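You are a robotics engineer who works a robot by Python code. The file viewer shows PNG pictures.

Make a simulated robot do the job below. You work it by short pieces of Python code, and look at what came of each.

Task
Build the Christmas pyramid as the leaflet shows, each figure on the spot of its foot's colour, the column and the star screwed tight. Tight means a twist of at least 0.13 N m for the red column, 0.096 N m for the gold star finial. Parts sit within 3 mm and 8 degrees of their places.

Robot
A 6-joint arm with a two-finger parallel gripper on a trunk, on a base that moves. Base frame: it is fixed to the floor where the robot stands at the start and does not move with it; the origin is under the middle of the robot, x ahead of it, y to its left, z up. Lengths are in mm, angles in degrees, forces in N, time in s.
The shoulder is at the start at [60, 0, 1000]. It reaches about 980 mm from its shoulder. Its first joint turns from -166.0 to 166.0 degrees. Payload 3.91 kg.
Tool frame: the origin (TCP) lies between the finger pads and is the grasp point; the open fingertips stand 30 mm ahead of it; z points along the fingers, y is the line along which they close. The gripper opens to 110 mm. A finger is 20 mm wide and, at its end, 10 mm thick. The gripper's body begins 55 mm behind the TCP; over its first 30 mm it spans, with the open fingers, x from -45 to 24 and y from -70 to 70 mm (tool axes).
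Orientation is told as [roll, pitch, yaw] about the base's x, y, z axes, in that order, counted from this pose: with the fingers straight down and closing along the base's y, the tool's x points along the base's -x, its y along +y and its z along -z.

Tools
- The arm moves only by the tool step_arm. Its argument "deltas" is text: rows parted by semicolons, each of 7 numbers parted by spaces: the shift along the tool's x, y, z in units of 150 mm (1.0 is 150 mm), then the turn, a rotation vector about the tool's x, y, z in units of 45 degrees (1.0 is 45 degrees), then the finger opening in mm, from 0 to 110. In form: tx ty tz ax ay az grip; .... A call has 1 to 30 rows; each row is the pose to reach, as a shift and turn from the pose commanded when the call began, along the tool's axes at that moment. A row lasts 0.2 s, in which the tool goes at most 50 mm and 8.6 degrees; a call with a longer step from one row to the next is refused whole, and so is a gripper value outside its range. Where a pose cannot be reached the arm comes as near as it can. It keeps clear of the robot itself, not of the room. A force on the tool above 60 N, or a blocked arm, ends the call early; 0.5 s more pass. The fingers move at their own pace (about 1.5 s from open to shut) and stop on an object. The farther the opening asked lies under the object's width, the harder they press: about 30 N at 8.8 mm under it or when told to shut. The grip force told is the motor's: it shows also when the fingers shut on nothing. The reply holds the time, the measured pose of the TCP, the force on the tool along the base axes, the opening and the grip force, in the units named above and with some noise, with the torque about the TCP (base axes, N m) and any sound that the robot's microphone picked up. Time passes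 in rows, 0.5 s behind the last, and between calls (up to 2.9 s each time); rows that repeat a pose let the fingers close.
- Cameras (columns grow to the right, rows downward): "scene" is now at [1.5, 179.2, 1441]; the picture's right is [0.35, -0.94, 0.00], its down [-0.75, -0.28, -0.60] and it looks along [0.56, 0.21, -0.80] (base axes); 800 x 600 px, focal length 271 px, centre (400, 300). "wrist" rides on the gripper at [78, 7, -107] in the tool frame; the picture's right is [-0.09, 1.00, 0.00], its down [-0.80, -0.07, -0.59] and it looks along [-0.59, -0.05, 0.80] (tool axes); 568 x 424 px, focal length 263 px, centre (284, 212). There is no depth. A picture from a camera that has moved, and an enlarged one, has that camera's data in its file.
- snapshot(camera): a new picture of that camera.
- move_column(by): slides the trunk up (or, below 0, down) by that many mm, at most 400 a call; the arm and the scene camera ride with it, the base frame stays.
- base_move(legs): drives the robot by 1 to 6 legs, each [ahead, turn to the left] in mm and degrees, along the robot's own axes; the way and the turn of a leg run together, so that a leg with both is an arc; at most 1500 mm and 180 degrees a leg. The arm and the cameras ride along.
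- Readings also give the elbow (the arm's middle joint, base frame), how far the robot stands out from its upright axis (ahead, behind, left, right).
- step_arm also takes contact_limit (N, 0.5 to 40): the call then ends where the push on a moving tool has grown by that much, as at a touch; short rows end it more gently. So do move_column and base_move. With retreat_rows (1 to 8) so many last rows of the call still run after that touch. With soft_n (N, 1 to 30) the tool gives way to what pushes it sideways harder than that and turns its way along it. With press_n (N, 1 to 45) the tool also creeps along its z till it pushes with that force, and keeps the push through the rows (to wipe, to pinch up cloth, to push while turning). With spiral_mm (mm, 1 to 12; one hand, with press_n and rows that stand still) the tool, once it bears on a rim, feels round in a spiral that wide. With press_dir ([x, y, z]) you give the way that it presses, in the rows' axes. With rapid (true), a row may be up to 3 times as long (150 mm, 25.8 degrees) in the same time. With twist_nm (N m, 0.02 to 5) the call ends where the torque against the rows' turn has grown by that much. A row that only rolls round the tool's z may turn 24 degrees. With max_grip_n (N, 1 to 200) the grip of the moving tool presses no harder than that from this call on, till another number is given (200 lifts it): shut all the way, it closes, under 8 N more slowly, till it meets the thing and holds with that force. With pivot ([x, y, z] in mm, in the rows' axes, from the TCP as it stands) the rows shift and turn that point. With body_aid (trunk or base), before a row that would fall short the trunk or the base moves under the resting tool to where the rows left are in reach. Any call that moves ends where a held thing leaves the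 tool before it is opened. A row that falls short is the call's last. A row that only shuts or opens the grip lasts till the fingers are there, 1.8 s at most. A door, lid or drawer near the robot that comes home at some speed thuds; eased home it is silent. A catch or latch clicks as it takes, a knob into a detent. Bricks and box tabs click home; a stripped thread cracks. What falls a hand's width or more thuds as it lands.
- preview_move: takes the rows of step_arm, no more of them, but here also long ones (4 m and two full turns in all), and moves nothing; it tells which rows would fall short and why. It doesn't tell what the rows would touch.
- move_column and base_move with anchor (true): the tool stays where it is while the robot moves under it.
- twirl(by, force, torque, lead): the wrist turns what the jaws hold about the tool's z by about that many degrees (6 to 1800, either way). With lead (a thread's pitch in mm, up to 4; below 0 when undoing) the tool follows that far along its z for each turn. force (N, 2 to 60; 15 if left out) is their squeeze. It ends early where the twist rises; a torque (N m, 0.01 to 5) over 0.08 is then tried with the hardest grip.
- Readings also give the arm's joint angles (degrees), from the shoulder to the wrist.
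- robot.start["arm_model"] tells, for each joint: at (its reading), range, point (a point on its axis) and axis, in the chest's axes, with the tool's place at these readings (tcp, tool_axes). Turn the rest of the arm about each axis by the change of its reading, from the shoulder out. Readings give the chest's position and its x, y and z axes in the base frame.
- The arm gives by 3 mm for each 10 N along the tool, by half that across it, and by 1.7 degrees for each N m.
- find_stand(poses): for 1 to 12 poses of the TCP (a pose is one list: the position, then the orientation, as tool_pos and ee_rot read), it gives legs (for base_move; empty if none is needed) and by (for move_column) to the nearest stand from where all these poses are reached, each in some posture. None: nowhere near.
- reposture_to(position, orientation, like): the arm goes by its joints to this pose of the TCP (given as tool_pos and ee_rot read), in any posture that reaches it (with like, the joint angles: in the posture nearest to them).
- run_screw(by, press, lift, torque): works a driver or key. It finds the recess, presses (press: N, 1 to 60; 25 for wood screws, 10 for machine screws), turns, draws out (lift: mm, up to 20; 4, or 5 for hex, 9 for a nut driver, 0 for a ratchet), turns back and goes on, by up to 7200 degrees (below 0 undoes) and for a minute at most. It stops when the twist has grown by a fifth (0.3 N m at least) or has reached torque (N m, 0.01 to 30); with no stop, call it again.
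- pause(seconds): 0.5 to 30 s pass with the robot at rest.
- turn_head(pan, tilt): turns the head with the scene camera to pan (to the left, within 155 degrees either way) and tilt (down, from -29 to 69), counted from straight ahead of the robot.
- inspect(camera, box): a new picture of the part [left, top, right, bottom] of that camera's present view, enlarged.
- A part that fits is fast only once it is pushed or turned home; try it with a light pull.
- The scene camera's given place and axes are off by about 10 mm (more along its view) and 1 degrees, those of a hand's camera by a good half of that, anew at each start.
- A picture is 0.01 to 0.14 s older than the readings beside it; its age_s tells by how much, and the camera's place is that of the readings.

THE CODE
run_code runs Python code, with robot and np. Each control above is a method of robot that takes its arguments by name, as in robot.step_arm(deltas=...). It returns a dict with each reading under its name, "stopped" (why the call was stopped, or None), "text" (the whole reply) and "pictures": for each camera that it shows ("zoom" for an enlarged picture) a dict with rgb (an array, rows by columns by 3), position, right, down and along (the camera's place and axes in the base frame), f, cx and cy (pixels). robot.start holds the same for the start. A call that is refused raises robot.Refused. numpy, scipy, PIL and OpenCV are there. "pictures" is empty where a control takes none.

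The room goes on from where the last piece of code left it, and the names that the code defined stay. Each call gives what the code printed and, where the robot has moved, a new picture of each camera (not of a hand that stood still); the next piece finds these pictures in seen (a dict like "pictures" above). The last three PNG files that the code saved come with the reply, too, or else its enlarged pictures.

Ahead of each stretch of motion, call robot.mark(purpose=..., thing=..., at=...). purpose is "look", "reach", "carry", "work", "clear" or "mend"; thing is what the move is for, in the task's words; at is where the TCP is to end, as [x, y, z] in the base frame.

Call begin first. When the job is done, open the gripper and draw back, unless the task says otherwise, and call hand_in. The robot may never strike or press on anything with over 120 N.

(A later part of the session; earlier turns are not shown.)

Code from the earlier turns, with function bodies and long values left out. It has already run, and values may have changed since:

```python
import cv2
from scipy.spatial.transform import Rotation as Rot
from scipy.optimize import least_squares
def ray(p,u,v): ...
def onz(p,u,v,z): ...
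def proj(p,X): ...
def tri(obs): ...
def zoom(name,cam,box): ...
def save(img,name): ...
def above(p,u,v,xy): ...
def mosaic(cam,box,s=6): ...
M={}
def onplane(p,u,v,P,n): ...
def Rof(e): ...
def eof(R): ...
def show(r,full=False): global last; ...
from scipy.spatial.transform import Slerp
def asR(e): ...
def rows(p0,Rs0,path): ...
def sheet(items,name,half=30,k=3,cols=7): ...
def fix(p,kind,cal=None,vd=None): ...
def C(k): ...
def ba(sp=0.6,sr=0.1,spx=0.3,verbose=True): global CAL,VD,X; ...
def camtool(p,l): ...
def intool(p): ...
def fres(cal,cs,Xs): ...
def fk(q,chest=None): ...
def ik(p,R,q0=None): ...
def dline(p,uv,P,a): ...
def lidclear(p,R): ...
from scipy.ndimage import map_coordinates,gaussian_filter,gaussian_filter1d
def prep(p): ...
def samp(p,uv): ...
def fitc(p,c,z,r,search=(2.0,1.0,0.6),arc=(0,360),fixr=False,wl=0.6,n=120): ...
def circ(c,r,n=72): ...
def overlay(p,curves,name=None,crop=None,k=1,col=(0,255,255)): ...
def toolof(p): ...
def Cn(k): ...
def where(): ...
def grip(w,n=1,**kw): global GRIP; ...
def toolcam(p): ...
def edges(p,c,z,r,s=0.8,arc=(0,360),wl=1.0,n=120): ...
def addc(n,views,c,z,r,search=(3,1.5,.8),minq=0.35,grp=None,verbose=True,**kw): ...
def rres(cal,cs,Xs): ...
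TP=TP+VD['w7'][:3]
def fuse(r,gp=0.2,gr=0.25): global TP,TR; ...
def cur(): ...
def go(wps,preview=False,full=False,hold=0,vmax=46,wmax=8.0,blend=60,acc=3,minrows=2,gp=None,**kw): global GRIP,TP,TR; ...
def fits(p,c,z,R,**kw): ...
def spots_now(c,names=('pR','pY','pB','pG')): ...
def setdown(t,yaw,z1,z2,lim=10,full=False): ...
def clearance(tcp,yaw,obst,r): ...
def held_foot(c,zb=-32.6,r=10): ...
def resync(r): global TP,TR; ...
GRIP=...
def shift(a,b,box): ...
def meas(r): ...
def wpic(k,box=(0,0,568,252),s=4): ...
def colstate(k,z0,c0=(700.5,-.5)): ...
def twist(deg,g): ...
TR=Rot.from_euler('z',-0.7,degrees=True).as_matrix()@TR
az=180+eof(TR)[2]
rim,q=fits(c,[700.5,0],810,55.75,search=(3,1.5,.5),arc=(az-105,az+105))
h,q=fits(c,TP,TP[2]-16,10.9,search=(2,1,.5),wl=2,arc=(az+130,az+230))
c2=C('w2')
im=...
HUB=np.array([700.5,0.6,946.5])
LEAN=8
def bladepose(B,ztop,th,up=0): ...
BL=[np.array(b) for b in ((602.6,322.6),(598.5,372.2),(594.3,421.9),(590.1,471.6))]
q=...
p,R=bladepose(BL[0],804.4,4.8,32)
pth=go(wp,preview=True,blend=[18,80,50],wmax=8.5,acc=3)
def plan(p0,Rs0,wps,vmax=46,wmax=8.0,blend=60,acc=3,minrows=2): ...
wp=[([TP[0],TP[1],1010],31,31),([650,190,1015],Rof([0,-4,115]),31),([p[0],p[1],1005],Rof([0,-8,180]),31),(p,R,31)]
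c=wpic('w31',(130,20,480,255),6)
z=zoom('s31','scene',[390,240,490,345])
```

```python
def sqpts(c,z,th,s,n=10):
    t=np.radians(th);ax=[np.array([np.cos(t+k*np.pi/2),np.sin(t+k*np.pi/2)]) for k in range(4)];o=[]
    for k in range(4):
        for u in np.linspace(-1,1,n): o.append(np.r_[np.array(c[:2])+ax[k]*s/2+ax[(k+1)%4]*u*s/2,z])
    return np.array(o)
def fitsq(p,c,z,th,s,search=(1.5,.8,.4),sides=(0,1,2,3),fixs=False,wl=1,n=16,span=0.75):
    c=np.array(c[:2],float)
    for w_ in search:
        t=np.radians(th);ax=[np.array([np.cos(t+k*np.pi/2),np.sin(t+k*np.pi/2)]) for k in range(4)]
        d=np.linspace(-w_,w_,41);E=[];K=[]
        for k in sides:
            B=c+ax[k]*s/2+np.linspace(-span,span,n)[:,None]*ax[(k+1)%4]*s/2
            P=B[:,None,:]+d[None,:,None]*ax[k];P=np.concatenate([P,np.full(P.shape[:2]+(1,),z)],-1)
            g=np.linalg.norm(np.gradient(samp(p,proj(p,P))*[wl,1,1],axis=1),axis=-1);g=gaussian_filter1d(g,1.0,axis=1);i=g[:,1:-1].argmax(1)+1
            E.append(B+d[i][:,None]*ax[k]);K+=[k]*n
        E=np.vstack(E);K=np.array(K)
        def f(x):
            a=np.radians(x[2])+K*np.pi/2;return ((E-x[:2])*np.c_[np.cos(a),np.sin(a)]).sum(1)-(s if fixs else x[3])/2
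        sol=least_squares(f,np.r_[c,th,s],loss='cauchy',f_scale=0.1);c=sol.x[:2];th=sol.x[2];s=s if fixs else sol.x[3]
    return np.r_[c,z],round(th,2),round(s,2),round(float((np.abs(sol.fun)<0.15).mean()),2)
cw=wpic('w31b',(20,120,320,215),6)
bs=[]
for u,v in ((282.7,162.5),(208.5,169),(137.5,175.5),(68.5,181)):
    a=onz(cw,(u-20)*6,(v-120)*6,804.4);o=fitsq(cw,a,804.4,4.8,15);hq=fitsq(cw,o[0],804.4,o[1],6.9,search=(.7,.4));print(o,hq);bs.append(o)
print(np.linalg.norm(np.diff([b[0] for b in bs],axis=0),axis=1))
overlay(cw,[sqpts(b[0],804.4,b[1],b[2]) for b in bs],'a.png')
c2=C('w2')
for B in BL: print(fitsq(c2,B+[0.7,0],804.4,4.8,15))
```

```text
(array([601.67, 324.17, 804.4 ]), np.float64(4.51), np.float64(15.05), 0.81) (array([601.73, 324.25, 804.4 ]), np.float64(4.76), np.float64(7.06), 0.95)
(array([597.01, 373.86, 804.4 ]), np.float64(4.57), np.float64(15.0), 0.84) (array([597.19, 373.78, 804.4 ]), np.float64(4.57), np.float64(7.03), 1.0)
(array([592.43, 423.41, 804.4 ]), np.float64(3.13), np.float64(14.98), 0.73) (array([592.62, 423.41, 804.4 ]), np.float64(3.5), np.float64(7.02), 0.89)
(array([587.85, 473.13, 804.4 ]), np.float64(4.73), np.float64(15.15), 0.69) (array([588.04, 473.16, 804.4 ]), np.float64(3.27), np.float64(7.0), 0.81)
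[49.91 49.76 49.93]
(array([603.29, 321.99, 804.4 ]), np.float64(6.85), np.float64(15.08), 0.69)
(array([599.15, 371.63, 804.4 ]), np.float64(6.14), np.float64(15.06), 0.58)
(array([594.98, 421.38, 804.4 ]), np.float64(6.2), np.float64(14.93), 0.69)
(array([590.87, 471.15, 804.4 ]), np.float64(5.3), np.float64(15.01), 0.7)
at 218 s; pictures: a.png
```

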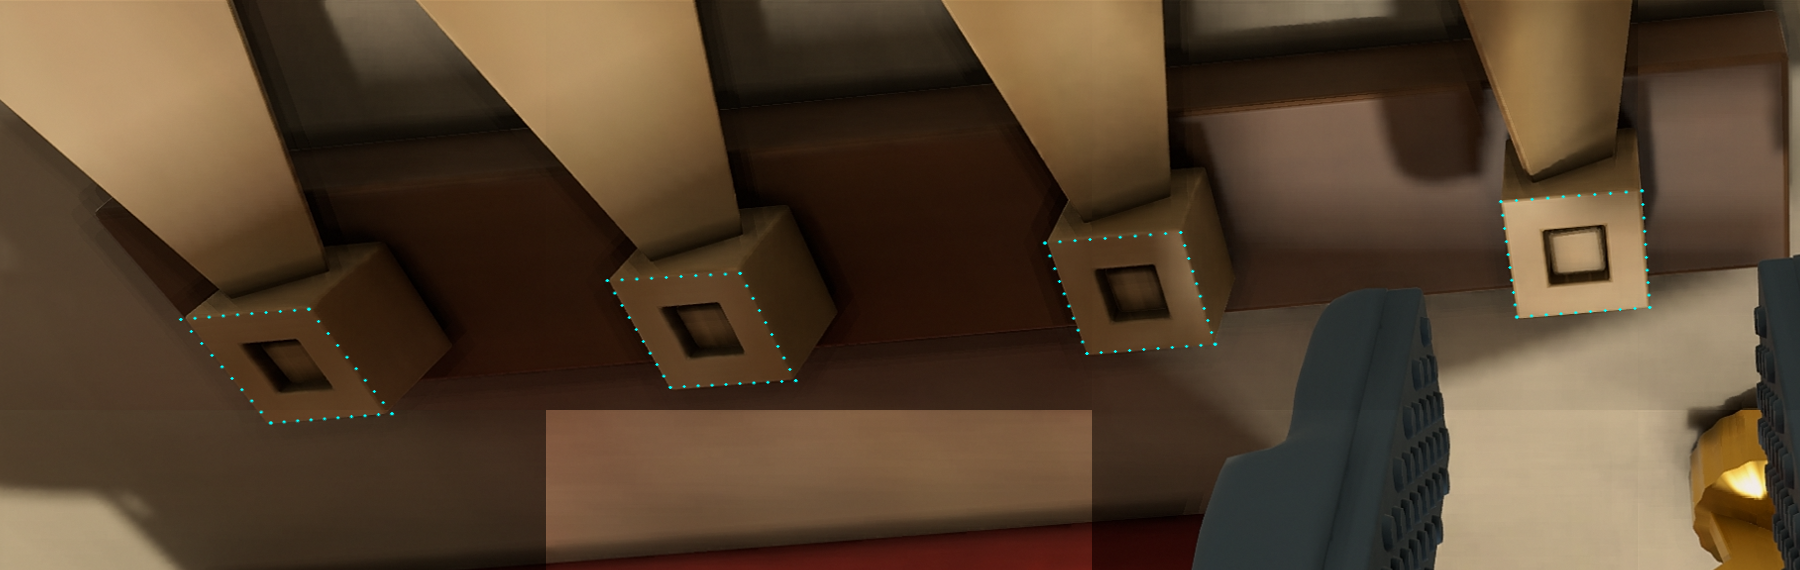

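```python
def blade_grip(B,th,k):
    p,R=bladepose(B,804.4,th)
    r=go([(p+[0,0,20],R,26),(p,R,24)],vmax=11,acc=(1,3),blend=5)
    c=wpic(k,(240,140,334,210),6)
    o=fitsq(c,B,804.4,th,7.03,search=(1.3,.7,.4));print('hole now',o,'offset',o[0][:2]-B)
    return c,o
c,o=blade_grip(np.array([601.7,324.2]),4.7,'w32');save(cv2.resize(c['rgb'],None,fx=2,fy=2),'a.png')
```

```text
t 219.1 pos [604.4, 324.0, 823.1] rot [-0.1, -7.8, -175.7] F [0.2, 0.2, 0.3] T [0.0, 0.03, -0.02] w 24.5 gf 0.1 stopped None
   track [605.03 324.47 823.27] [   0.03   -7.95 -175.38] innov [-0.44 -0.7   0.04] [-0.09 -0.21 -0.31]
hole now (array([602.83, 323.78, 804.4 ]), np.float64(4.66), np.float64(7.18), 0.7) offset [ 1.13 -0.42]
at 219 s; pictures: scene, wrist, a.png
```

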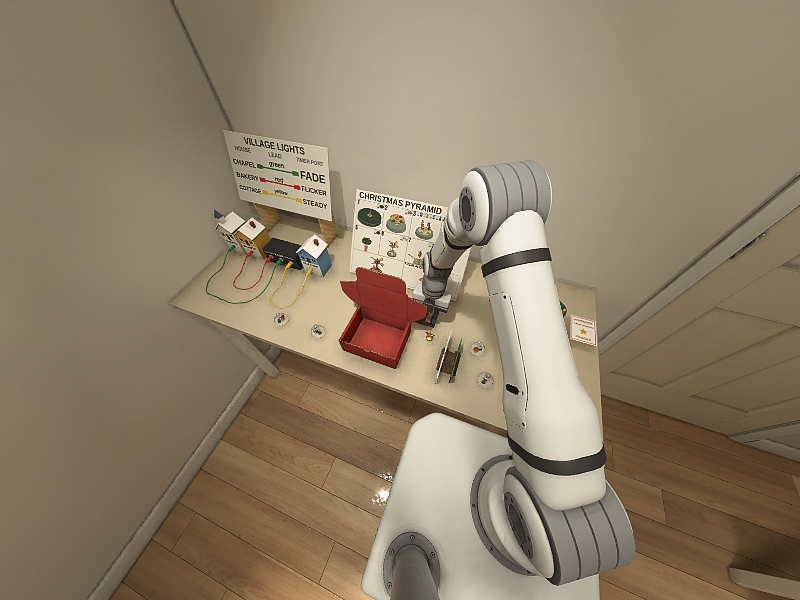

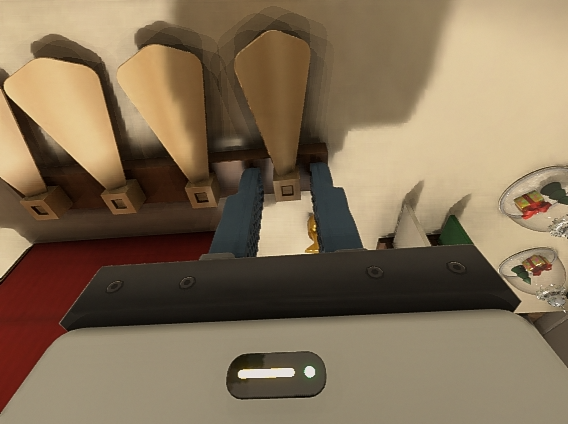

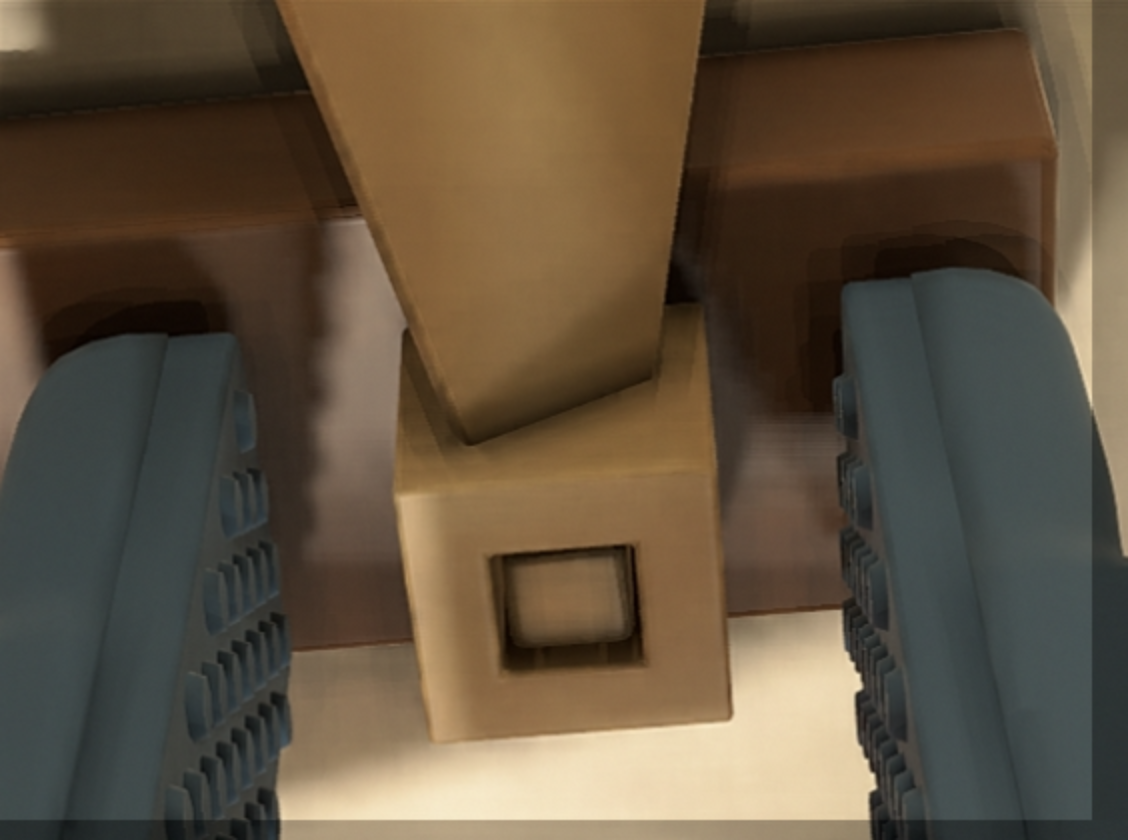

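```python
def pegxy(th,hub=None):
    hub=HUB if hub is None else hub
    return hub[:2]+25.4*np.array([np.cos(np.radians(th)),np.sin(np.radians(th))])
r=grip(3)
print('outer',fitsq(wpic('w33',(240,140,334,210),6),o[0],804.4,4.7,15,sides=(0,2)))
p,R=bladepose(pegxy(-15),943.1,-15,21)
robot.mark(purpose='carry',thing='first blade',at=list(p-[0,0,21]))
r=go([(TP+[0,0,22],TR)],vmax=9,acc=(2,1),contact_limit=6)
assert not r['stopped']
wp=[([TP[0],TP[1],1000],TR),([p[0],p[1],1018],R),(p,R)]
r=go(wp,blend=[70,18],acc=(2,5),gp=0.25)
c=wpic('w34',(190,60,390,255),6);save(c['rgb'],'a.png')
z=zoom('s34','scene',[520,275,590,335]);M['s34']=z;save(z['rgb'],'b.png')
```

```text
t 219.6 pos [604.6, 323.8, 823.0] rot [0.0, -7.8, -175.7] F [0.4, -0.7, 0.7] T [-0.02, 0.01, -0.03] w 14.5 gf 29.8 stopped None
outer (array([600.13, 344.71, 804.4 ]), np.float64(2.64), np.float64(14.54), 0.5)
t 220.9 pos [604.8, 323.2, 845.6] rot [-0.1, -7.8, -175.7] F [-0.7, 1.3, 0.2] T [0.02, 0.03, 0.02] w 14.5 gf 30.6 stopped None
   track [605.03 324.47 845.27] [   0.01   -7.9  -175.42] innov [ 0.33 -0.77  0.17] [ 0.08 -0.18 -0.18]
t 224.3 pos [728.3, -6.0, 983.9] rot [0.1, -8.1, 165.0] F [-0.4, 0.6, 0.1] T [0.01, 0.07, 0.01] w 14.5 gf 29.8 stopped None
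   track [728.26  -6.75 983.05] [  0.05  -8.03 165.06] innov [0.01 0.37 0.34] [-0.16  0.16  0.27]
at 224 s; pictures: scene, wrist, a.png, b.png
```

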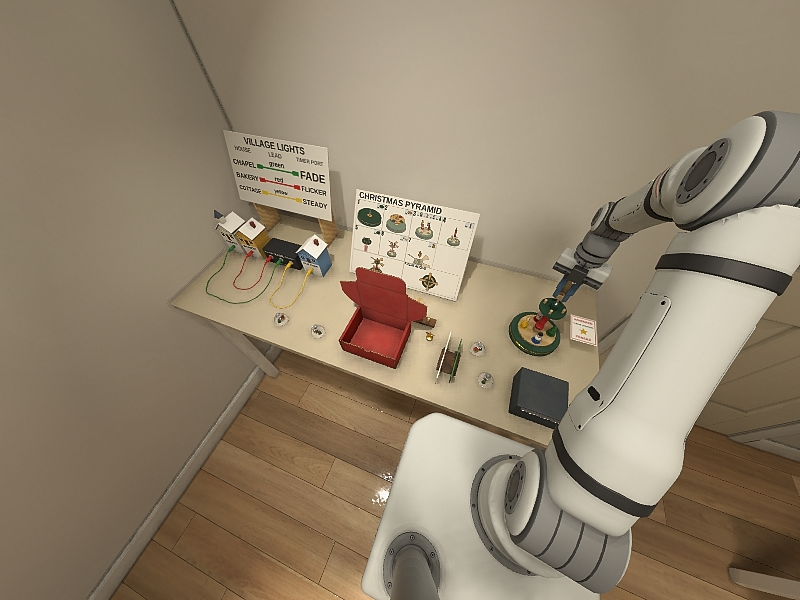

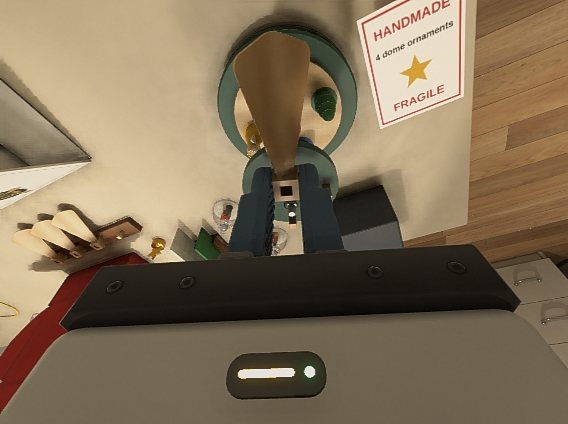

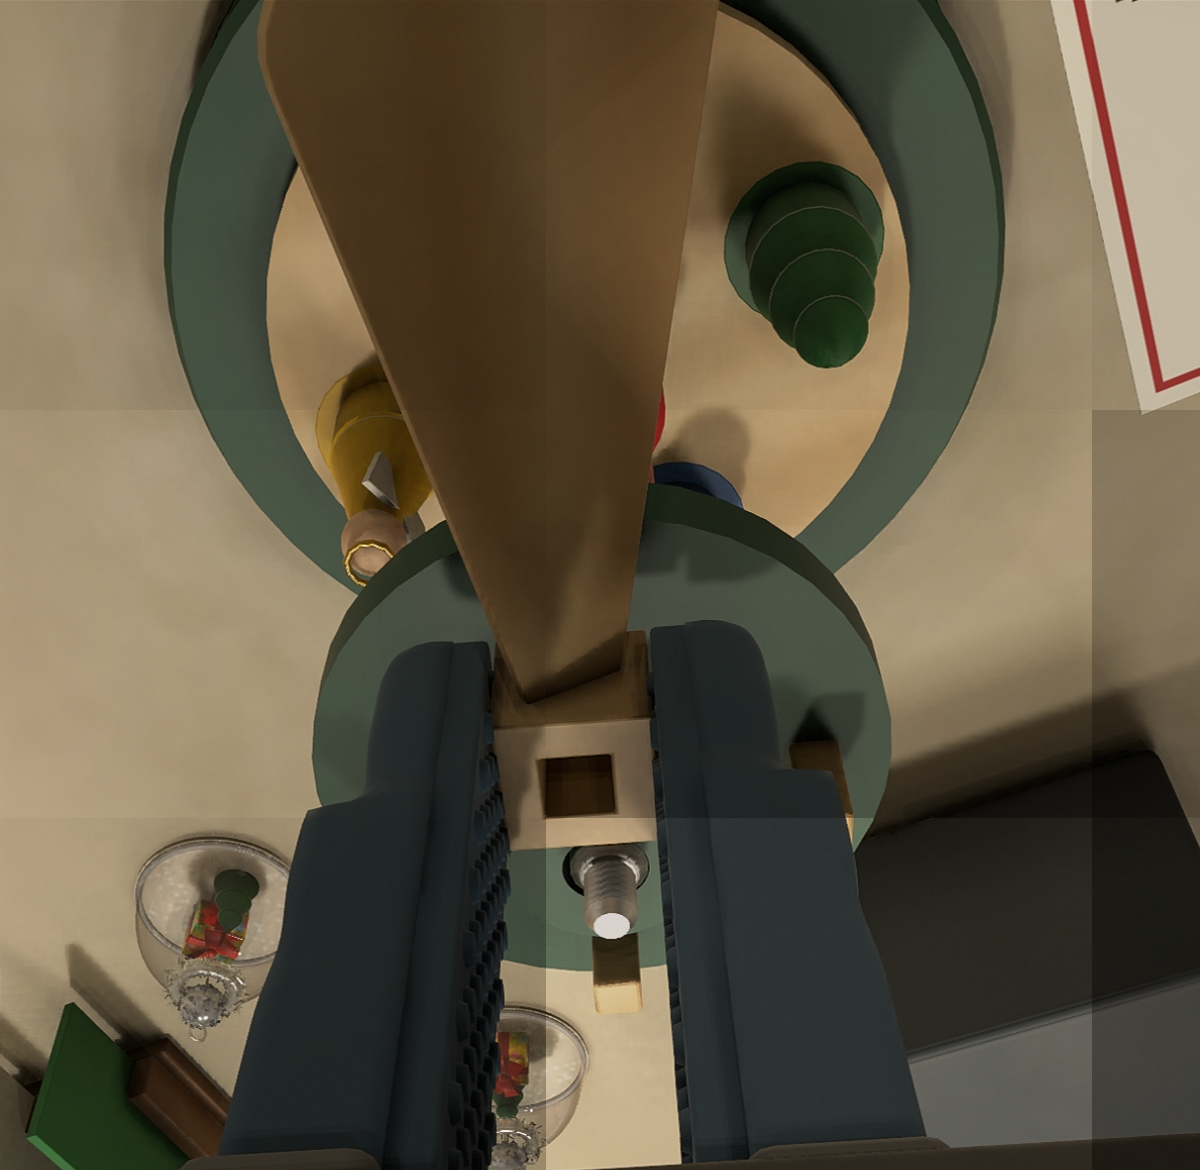

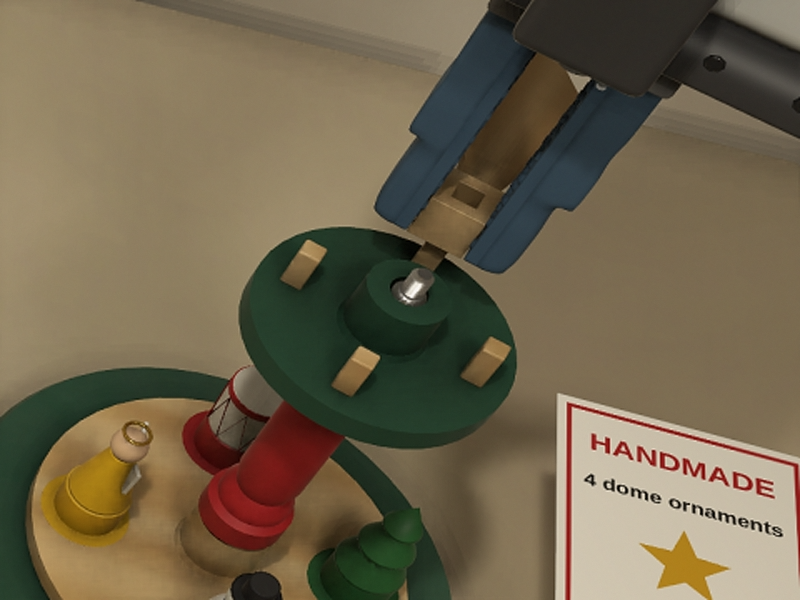

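```python
def fitarcs(p,c,z,r,arcs,search=(2.5,1.2,.5),fixr=False,wl=1):
    c=np.array(c[:2],float);th=np.radians(np.concatenate([np.arange(a,b,1.5) for a,b in arcs]));U=np.c_[np.cos(th),np.sin(th)];n=len(th)
    for s in search:
        d=np.linspace(-s,s,61)
        P=c+U[:,None,:]*(r+d)[None,:,None];P=np.concatenate([P,np.full(P.shape[:2]+(1,),z)],-1)
        g=np.linalg.norm(np.gradient(samp(p,proj(p,P))*[wl,1,1],axis=1),axis=-1)
        g=gaussian_filter1d(g,1.0,axis=1);i=g[:,2:-2].argmax(1)+2
        E=c+U*(r+d[i])[:,None]
        f=lambda x:np.linalg.norm(E-x[:2],axis=1)-(r if fixr else x[2])
        sol=least_squares(f,np.r_[c,r],loss='cauchy',f_scale=0.12*max(s,1));c=sol.x[:2];r=r if fixr else sol.x[2]
    return np.r_[c,z],round(r,2),round(float((np.abs(sol.fun)<0.2).mean()),2)
th=-15
print('pin top',onz(c,611,925,954.9))
pin=onz(c,611,925,954.9)
pl=fitarcs(c,pin,928.1,35.83,[(th-120,th-15),(th+30,th+110),(th+165,th+175),(th+186,th+195)],search=(1.2,.8,.4));print('plate',pl)
o=np.array(c['position']);print('by scale',o+(pl[0]-o)*35.83/pl[1])
opp=onz(c,617.5,997,942.3);print('opp peg',opp,opp-pl[0],np.degrees(np.arctan2(*(pl[0]-opp)[1::-1])))
zt_=TP[2]-(823.27-804.4)
hq=fitsq(c,pegxy(th),zt_,th,7.03,search=(1.5,.7,.4));print('hole',hq)
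print('outer',fitsq(c,hq[0],zt_,hq[1],15,search=(.7,.4)))
cs=Cn('s34')
ps=np.array([onz(cs,*uv,942.3) for uv in ((313,248),(366,354),(499,346))]);cen=(ps[0]+ps[2])/2;print(ps,cen,[np.degrees(np.arctan2(*(q-cen)[1::-1])) for q in ps],np.linalg.norm(ps-cen,axis=1))
print('scene pin',onz(cs,423,274,954.9),'scene hole',onz(cs,469,194,zt_),'target peg by scene',2*cen-ps[1])
overlay(c,[circ(pl[0],pl[1],120),sqpts(hq[0],zt_,hq[1],hq[2],5),sqpts(opp,942.3,th,5.8,5)],'a.png',crop=(280,450,920,1060),k=2)
```

```text
pin top [698.61  -0.48 954.9 ]
plate (array([698.39,   0.  , 928.1 ]), np.float64(35.29), 0.88)
by scale [696.59   0.57 925.8 ]
opp peg [674.1    6.64 942.3 ] [-24.29   6.64  14.2 ] -15.28198530120182
hole (array([725.97,  -6.15, 964.18]), np.float64(-14.65), np.float64(7.04), 0.73)
outer (array([725.64,  -6.12, 964.18]), np.float64(-15.06), np.float64(14.4), 0.73)
[[711.41  24.08 942.3 ]
 [680.46   6.1  942.3 ]
 [698.19 -25.84 942.3 ]] [704.8   -0.88 942.3 ] [np.float64(75.16874064319484), np.float64(163.999242903212), np.float64(-104.83125935680518)] [25.82 25.32 25.82]
scene pin [702.88  -0.48 954.9 ] scene hole [727.39  -5.49 964.18] target peg by scene [729.14  -7.86 942.3 ]
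at 224 s; pictures: a.png
```

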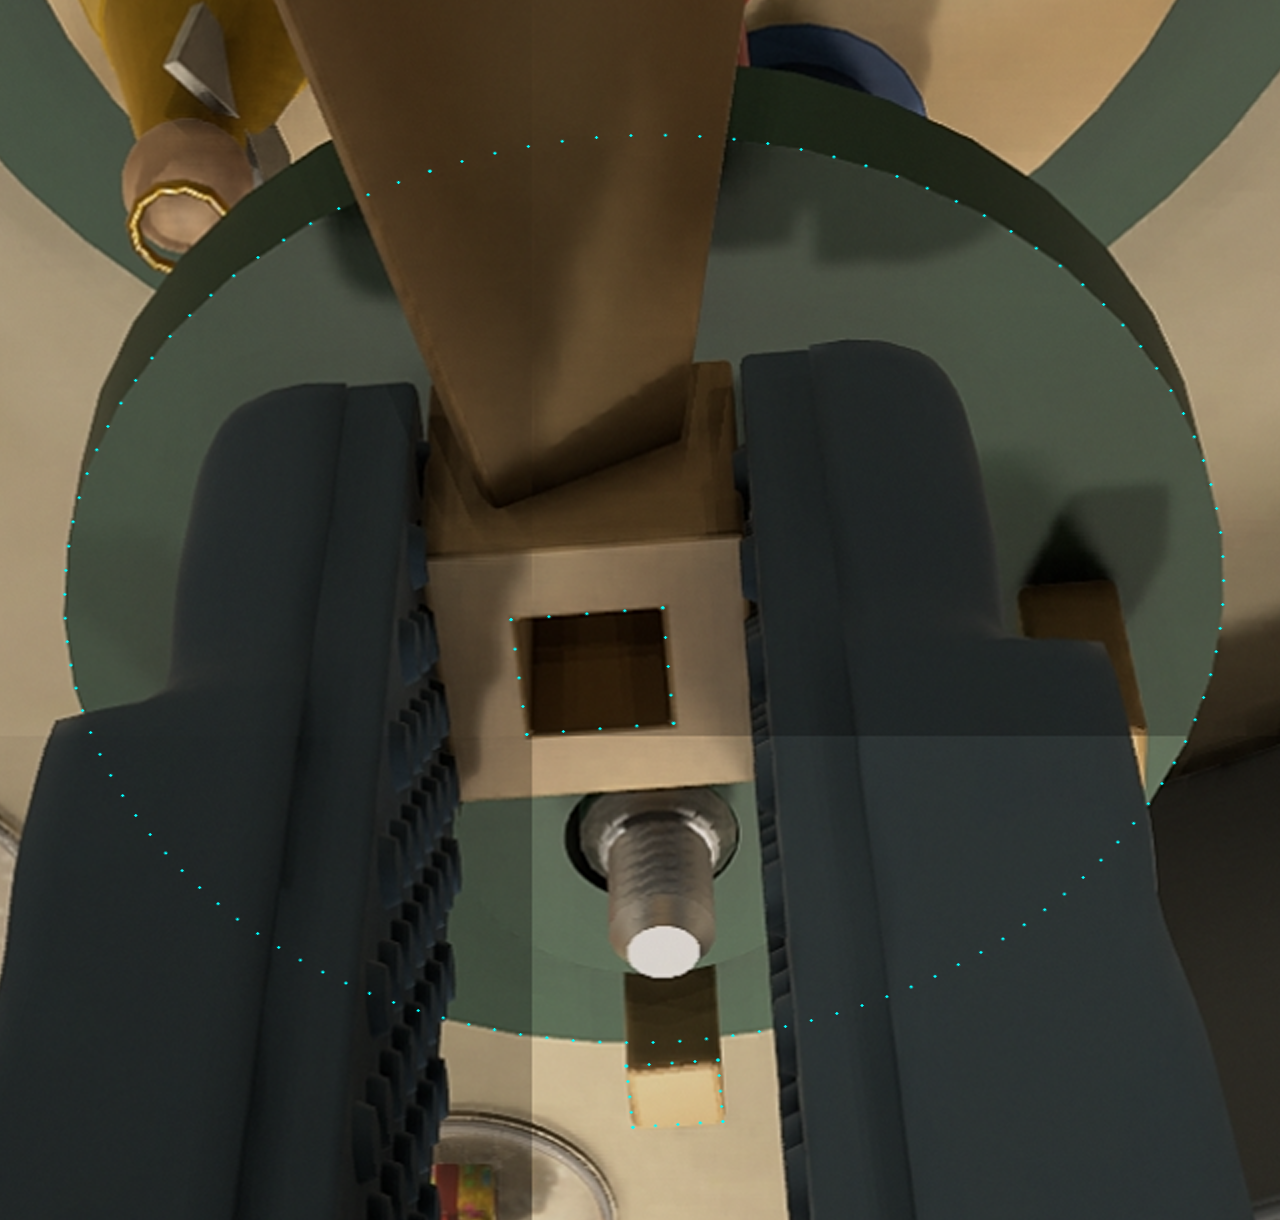

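```python
for k,z0 in (('w28',804.5),('w29',985.0),('w30',948.3)):
    ck=Cn(k);az=180+eof(M[k]['TR'])[2];T0=M[k]['TP']
    b,q=fits(ck,T0,z0,10.9,search=(2,1,.5),wl=2,arc=(0,360) if k=='w28' else (az+130,az+230)) 
    h,q2=fits(ck,T0,z0,4.93,search=(2,1,.5))
    print(k,'boss',b,q,'hole',h,q2)
    bb=fitarcs(ck,h,h[2],10.9,[(az-55,az+55),(az+125,az+235)],search=(1,.5),wl=2);print('  boss at hole z',bb)
    for dz in (16,17,18,19):
        print('  ',dz,fitarcs(ck,h,h[2]-dz,35.3,[(az-105,az+105),(az+165,az+195)] if k!='w28' else [(az-85,az+85),(az+160,az+200)],search=(.9,.6,.4),wl=1.5))
```

```text
w28 boss [863.61 148.51 804.39] 0.9416666666666667 hole [863.5  148.45 804.65] 1.0
  boss at hole z (array([863.5 , 148.43, 804.65]), np.float64(10.88), 1.0)
   16 (array([862.84, 147.3 , 788.65]), np.float64(35.36), 0.65)
   17 (array([863.18, 147.58, 787.65]), np.float64(35.62), 0.65)
   18 (array([863.57, 147.84, 786.65]), np.float64(35.83), 0.65)
   19 (array([863.98, 148.09, 785.65]), np.float64(36.05), 0.65)
w29 boss [700.78   0.33 983.75] 0.9583333333333334 hole [699.92  -0.08 985.16] 1.0
  boss at hole z (array([699.92,  -0.07, 985.16]), np.float64(10.84), 0.99)
   16 (array([699.62,  -0.22, 969.16]), np.float64(34.24), 0.97)
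   17 (array([700.12,   0.01, 968.16]), np.float64(34.48), 0.96)
   18 (array([699.19,   0.68, 967.16]), np.float64(35.74), 0.46)
   19 (array([699.1 ,  -0.47, 966.16]), np.float64(34.9), 0.48)
w30 boss [700.51   0.64 947.26] 0.9833333333333333 hole [700.12   0.53 950.84] 0.30833333333333335
  boss at hole z (array([700.29,   0.47, 950.84]), np.float64(11.22), 0.45)
   16 (array([700.09,   0.43, 934.84]), np.float64(35.61), 0.65)
   17 (array([699.97,  -0.11, 933.84]), np.float64(35.09), 0.6)
   18 (array([699.25,   0.06, 932.84]), np.float64(34.2), 0.98)
   19 (array([699.75,   0.29, 931.84]), np.float64(34.44), 0.98)
at 224 s; pictures: none, as the robot has not moved
```

```python
ck=Cn('w28');az=180+eof(M['w28']['TR'])[2];h=np.array([863.5,148.45,804.65])
for dz in (16,16.6,17.2,18):
    print(dz,fitarcs(ck,h,h[2]-dz,34.5,[(az-85,az+85),(az+160,az+200)],search=(.7,.5,.3),wl=1.5))
for zz in (778.4,779.4,780.4):print('bottom',zz,fitarcs(ck,h,zz,34.5,[(az-45,az+45)],search=(1,.5,.3),fixr=True))
# pegs in the held view: four top corners of each near peg
ck=Cn('w29');h9=np.array([699.92,-0.08,985.16])
for dz in (2,3,4):
    for uv,t in (((361,853),255),((766,824),165)):
        a=onz(ck,*uv,h9[2]-dz);d=a-h9;print(dz,np.hypot(*d[:2]).round(2),np.degrees(np.arctan2(d[1],d[0])).round(1),end=' | ')
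    print()
# peg base centre from side corners
for uvs in (((369,757),(414,795)),((753,729),(712,770))):
    for uv in uvs:
        d=onz(ck,*uv,h9[2]-16.6)-h9;print('base corner',d[:2],np.hypot(*d[:2]).round(2))
ck=Cn('w30');b=np.array([699.6,0.2,948.6]);print('pin',above(ck,575,500+583,b),'peg',onz(ck,361,853,b[2]-3))
```

```text
16 (array([863.21, 148.27, 788.65]), np.float64(34.42), 0.89)
16.6 (array([863.46, 148.43, 788.05]), np.float64(34.54), 0.89)
17.2 (array([863.7 , 148.58, 787.45]), np.float64(34.67), 0.89)
18 (array([864.03, 148.79, 786.65]), np.float64(34.84), 0.89)
bottom 778.4 (array([863.84, 148.61, 778.4 ]), 34.5, 0.98)
bottom 779.4 (array([863.63, 148.5 , 779.4 ]), 34.5, 0.98)
bottom 780.4 (array([863.41, 148.38, 780.4 ]), 34.5, 0.97)
2 25.47 -107.5 | 2 25.66 166.2 | 
3 25.26 -106.5 | 3 25.39 165.4 | 
4 25.06 -105.4 | 4 25.13 164.5 | 
base corner [ -9.87 -26.05] 27.86
base corner [ -8.15 -20.86] 22.4
base corner [-27.4    4.96] 27.85
base corner [-22.3    3.42] 22.56
pin [699.66   0.07 956.65] peg [692.44 -23.97 945.6 ]
at 224 s; pictures: none, as the robot has not moved
```

```python
c=Cn('w34');o=np.array(c['position']);P=o+(pl[0]-o)*34.55/pl[1];print('plate',P)
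print('pin',onz(c,611,925,P[2]+24.7))
opp=onz(c,617.5,997,P[2]+12.4);print('opp',opp,np.hypot(*(opp-P)[:2]),np.degrees(np.arctan2(*(P-opp)[1::-1])))
# held block: depth from its size
for k,z0,t0,cc in (('w32',804.4,4.7,[602.8,323.8]),('w34',zt_,-15,hq[0])):
    ck=Cn(k)
    print(k,'hole',fitsq(ck,cc,z0,t0,7.03,search=(.5,.3)),'outer',fitsq(ck,cc,z0,t0,15,search=(.5,.3),span=.6), 'near/far',fitsq(ck,cc,z0,t0,15,search=(.5,.3),sides=(0,2),span=.6)[2])
ck=Cn('w31b');print('w31 near/far',fitsq(ck,bs[0][0],804.4,4.6,15,search=(.5,.3),sides=(0,2),span=.6)[2],'sides',fitsq(ck,bs[0][0],804.4,4.6,15,search=(.5,.3),sides=(1,3),span=.6)[2])
ck=Cn('w32');print('w32 sides',fitsq(ck,[602.8,323.8],804.4,4.6,15,search=(.5,.3),sides=(1,3),span=.6)[2])
cs=Cn('s34')
ps=np.array([onz(cs,*uv,P[2]+12.4) for uv in ((313,248),(366,354),(499,346))]);cen=(ps[0]+ps[2])/2
print('scene centre',cen,'pin',onz(cs,423,274,P[2]+24.7),'target',2*cen-ps[1],'hole',onz(cs,469,194,zt_))
```

```text
plate [700.86  -0.77 931.25]
pin [699.61  -0.79 955.95]
opp [675.51   6.21 943.65] 26.28993958555146 -15.392782272249903
w32 hole (array([602.96, 323.66, 804.4 ]), np.float64(5.01), np.float64(6.94), 0.75) outer (array([602.45, 323.55, 804.4 ]), np.float64(5.1), np.float64(14.79), 0.77) near/far 15.7
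w34 hole (array([725.95,  -6.14, 964.18]), np.float64(-14.7), np.float64(7.05), 0.72) outer (array([725.9 ,  -5.9 , 964.18]), np.float64(-15.19), np.float64(14.87), 0.78) near/far 14.89
w31 near/far 15.24 sides 15.05
w32 sides 14.78
scene centre [703.54  -0.46 943.65] pin [701.88  -0.15 955.95] target [727.83  -7.43 943.65] hole [727.39  -5.49 964.18]
at 224 s; pictures: none, as the robot has not moved
```

```python
def blade_down(d,dth=0,depth=20.5,lim=7):
    R=Rot.from_euler('z',dth,degrees=True).as_matrix()@TR
    t=TP+np.r_[d,0];z0=TP[2]
    r=go([(t+[0,0,-1.2],R),(t+[0,0,-depth],R)],vmax=3,blend=0.5,acc=1,contact_limit=lim)
    print('went down',z0-TP[2]);return r
r=blade_down([-0.7,-1.55],-0.3)
c=wpic('w35',(220,120,360,255),6);save(c['rgb'],'a.png')
z=zoom('s35','scene',[520,275,590,335]);M['s35']=z;save(z['rgb'],'b.png')
```

```text
t 226.2 pos [728.4, -8.1, 964.9] rot [0.1, -8.1, 164.5] F [-0.9, 0.0, 3.4] T [0.0, 0.01, 0.0] w 14.5 gf 29.9 stopped None
   track [727.56  -8.3  962.55] [  0.07  -8.02 164.72] innov [1.4  0.21 1.9 ] [-0.08 -0.03 -0.15]
went down 20.5
at 226 s; pictures: scene, wrist, a.png, b.png
```

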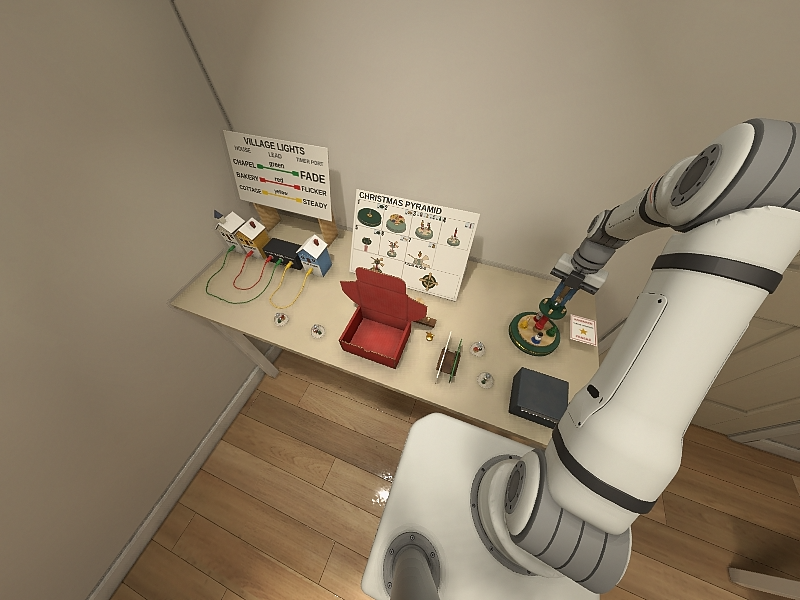

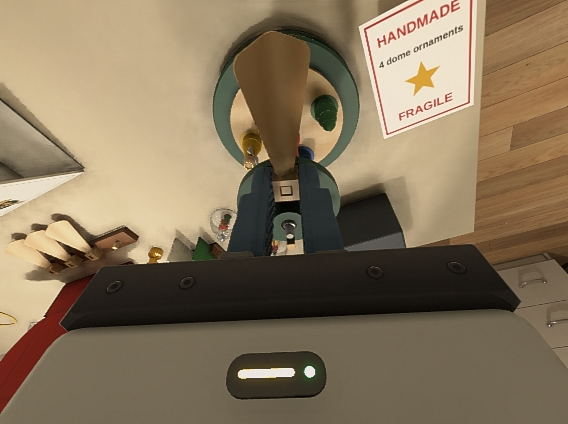

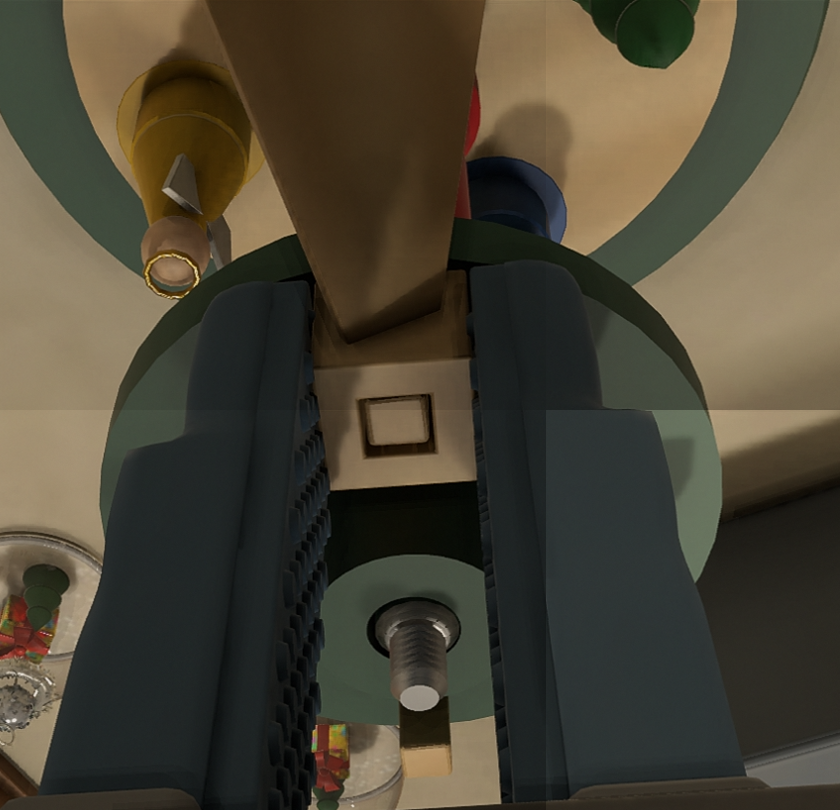

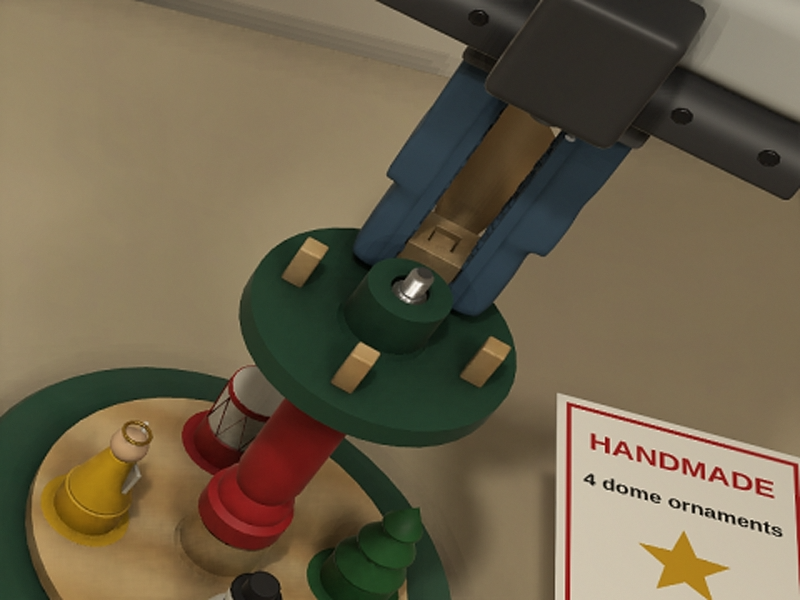

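```python
def release(w,up=1.0):
    r=go([(TP+[0,0,up],TR,w)],acc=1,minrows=1,hold=2);return r
robot.mark(purpose='clear',thing='first blade',at=list(TP+[0,0,45]))
release(24)
BL=[np.array(b) for b in ((601.9,323.6),(597.5,373.3),(593.0,423.0),(588.5,472.7))]
p,R=bladepose(BL[1],804.4,4.7,26)
robot.mark(purpose='reach',thing='second blade',at=list(p-[0,0,26]))
wp=[([TP[0],TP[1],1015],TR,26),([p[0]+4,p[1]-6,1020],R,30),(p,R,30)]
r=go(wp,blend=[22,70],acc=(3,5),gp=0.2)
c=wpic('w36',(190,120,340,215),6);save(cv2.resize(c['rgb'],None,fx=1.4,fy=1.4),'a.png')
o=fitsq(c,BL[1],804.4,4.7,15,search=(2.5,1,.4));hq=fitsq(c,o[0],804.4,o[1],7.03,search=(.7,.4));print(o,hq)
z=zoom('s36','scene',[350,235,470,340]);save(z['rgb'],'b.png')
```

```text
t 226.9 pos [728.5, -8.1, 964.5] rot [0.1, -8.1, 164.6] F [0.1, -0.6, 0.0] T [0.01, 0.0, 0.02] w 24.2 gf 0.1 stopped None
   track [727.56  -8.3  963.55] [  0.08  -8.01 164.69] innov [1.54 0.22 0.51] [-0.05 -0.01 -0.11]
t 230.8 pos [600.1, 374.0, 849.7] rot [0.0, -8.2, -175.3] F [-0.3, -1.2, 0.6] T [0.03, 0.04, -0.04] w 30.4 gf 0.0 stopped None
   track [600.88 373.64 849.28] [  -0.01   -8.08 -175.3 ] innov [0.28 0.32 0.06] [ 0.03  0.31 -0.02]
(array([597.95, 373.03, 804.4 ]), np.float64(4.65), np.float64(15.05), 0.98) (array([598.13, 373.08, 804.4 ]), np.float64(4.25), np.float64(7.02), 1.0)
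at 231 s; pictures: scene, wrist, a.png, b.png
```

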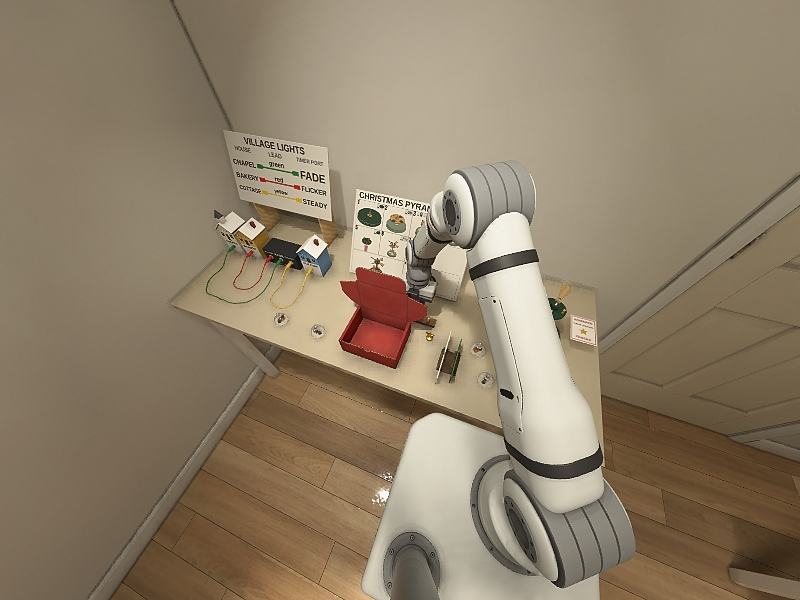

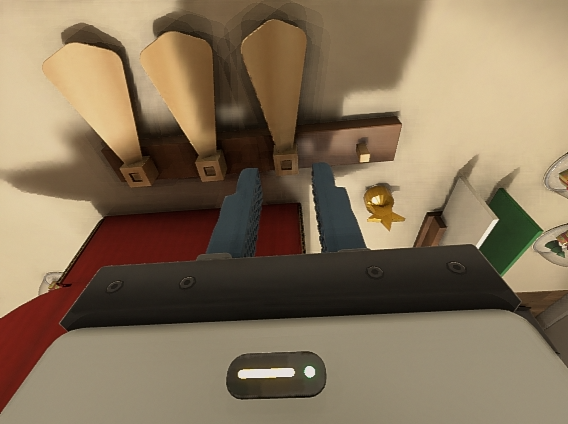

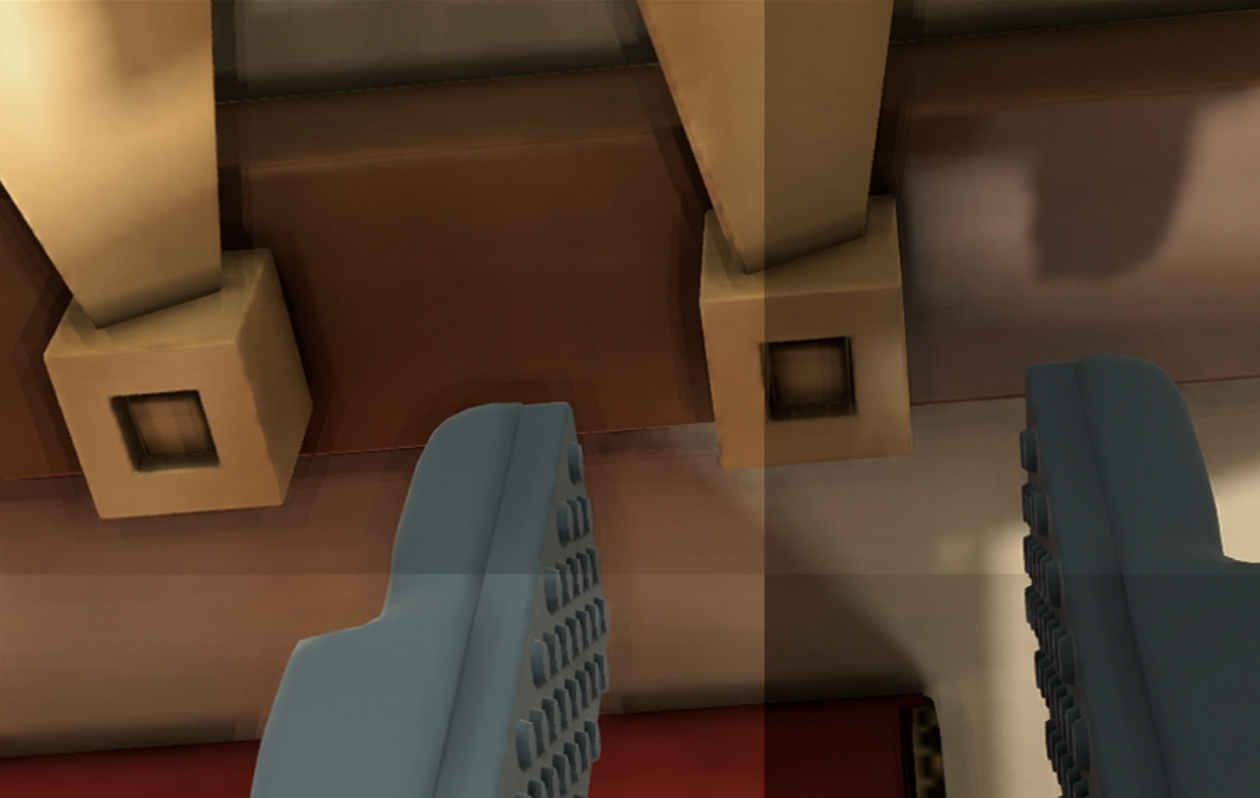

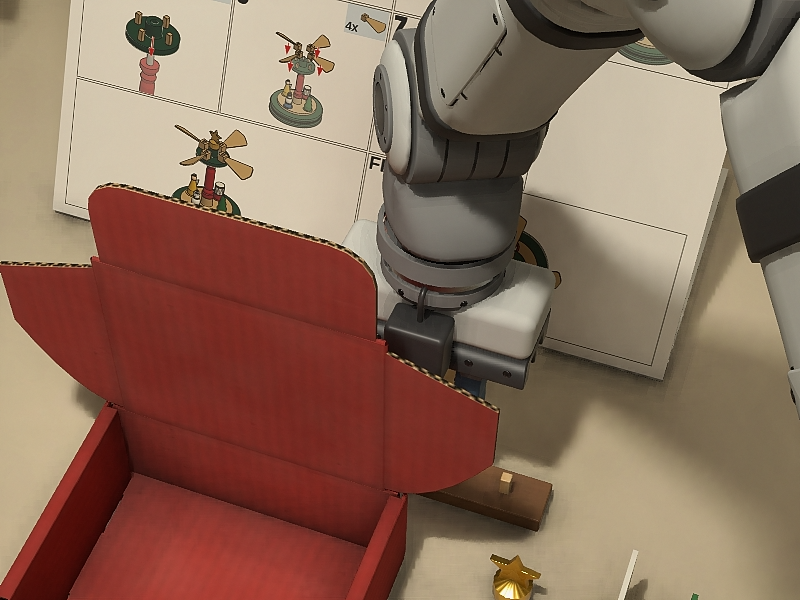

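```python
cstar=wpic('w36s',(335,165,455,250),6)
def take_blade(B,th,k,name,thp):
    p,R=bladepose(B,804.4,th)
    r=go([(p+[0,0,17],R,26),(p,R,24)],vmax=11,acc=(1,3),blend=4)
    c=wpic(k,(240,140,334,210),6)
    o=fitsq(c,B,804.4,th,15,search=(1.5,.7,.4));print('block now',o,'offset',o[0][:2]-B)
    assert abs(o[0][1]-B[1])<1.0
    r=grip(3)
    p2,R2=bladepose(pegxy(thp),944.5,thp,20)
    robot.mark(purpose='carry',thing=name,at=list(p2-[0,0,20]))
    r=go([(TP+[0,0,18],TR)],vmax=9,acc=(2,1),contact_limit=6)
    assert not r['stopped']
    return p2,R2
HUB=np.array([700.3,-0.5,947])
p2,R2=take_blade(np.array([598.0,373.05]),4.6,'w37','second blade',-105.3)
wp=[([TP[0]+3,TP[1],1020],Rof([0,-8,180])),([p2[0],p2[1],1020],R2),(p2,R2)]
r=go(wp,blend=[55,18],acc=(2,5),wmax=8.4,gp=0.2)
c=wpic('w38',(190,110,390,255),6);save(c['rgb'],'a.png')
z=zoom('s38','scene',[520,275,590,335]);M['s38']=z;save(z['rgb'],'b.png')
```

```text
t 232.2 pos [601.6, 374.1, 825.3] rot [0.0, -8.1, -175.4] F [-0.5, 0.9, 0.3] T [0.02, 0.02, 0.01] w 24.4 gf 0.4 stopped None
   track [601.33 373.32 823.27] [  -0.02   -8.01 -175.4 ] innov [1.13 0.89 1.16] [ 0.07  0.06 -0.02]
block now (array([599.07, 372.53, 804.4 ]), np.float64(4.55), np.float64(15.06), 0.73) offset [ 1.07 -0.52]
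t 232.8 pos [601.6, 374.0, 825.1] rot [0.0, -8.1, -175.4] F [-0.3, -0.6, 0.0] T [-0.02, 0.0, -0.01] w 14.5 gf 29.8 stopped None
t 234.0 pos [600.6, 373.9, 842.4] rot [0.0, -8.1, -175.3] F [-0.4, -0.4, -0.1] T [0.0, 0.01, 0.02] w 14.5 gf 30.2 stopped None
   track [601.33 373.32 841.27] [  -0.06   -8.01 -175.38] innov [-0.24  0.84  0.63] [0.14 0.01 0.08]
t 238.2 pos [692.7, -28.6, 982.3] rot [-0.1, -8.0, 74.8] F [-0.1, -0.1, -0.6] T [0.03, 0.03, 0.0] w 14.5 gf 29.7 stopped None
   track [692.79 -28.43 983.2 ] [-0.05 -8.   74.72] innov [ 0.36 -1.05 -0.82] [-0.04 -0.18  0.04]
at 238 s; pictures: scene, wrist, a.png, b.png
```

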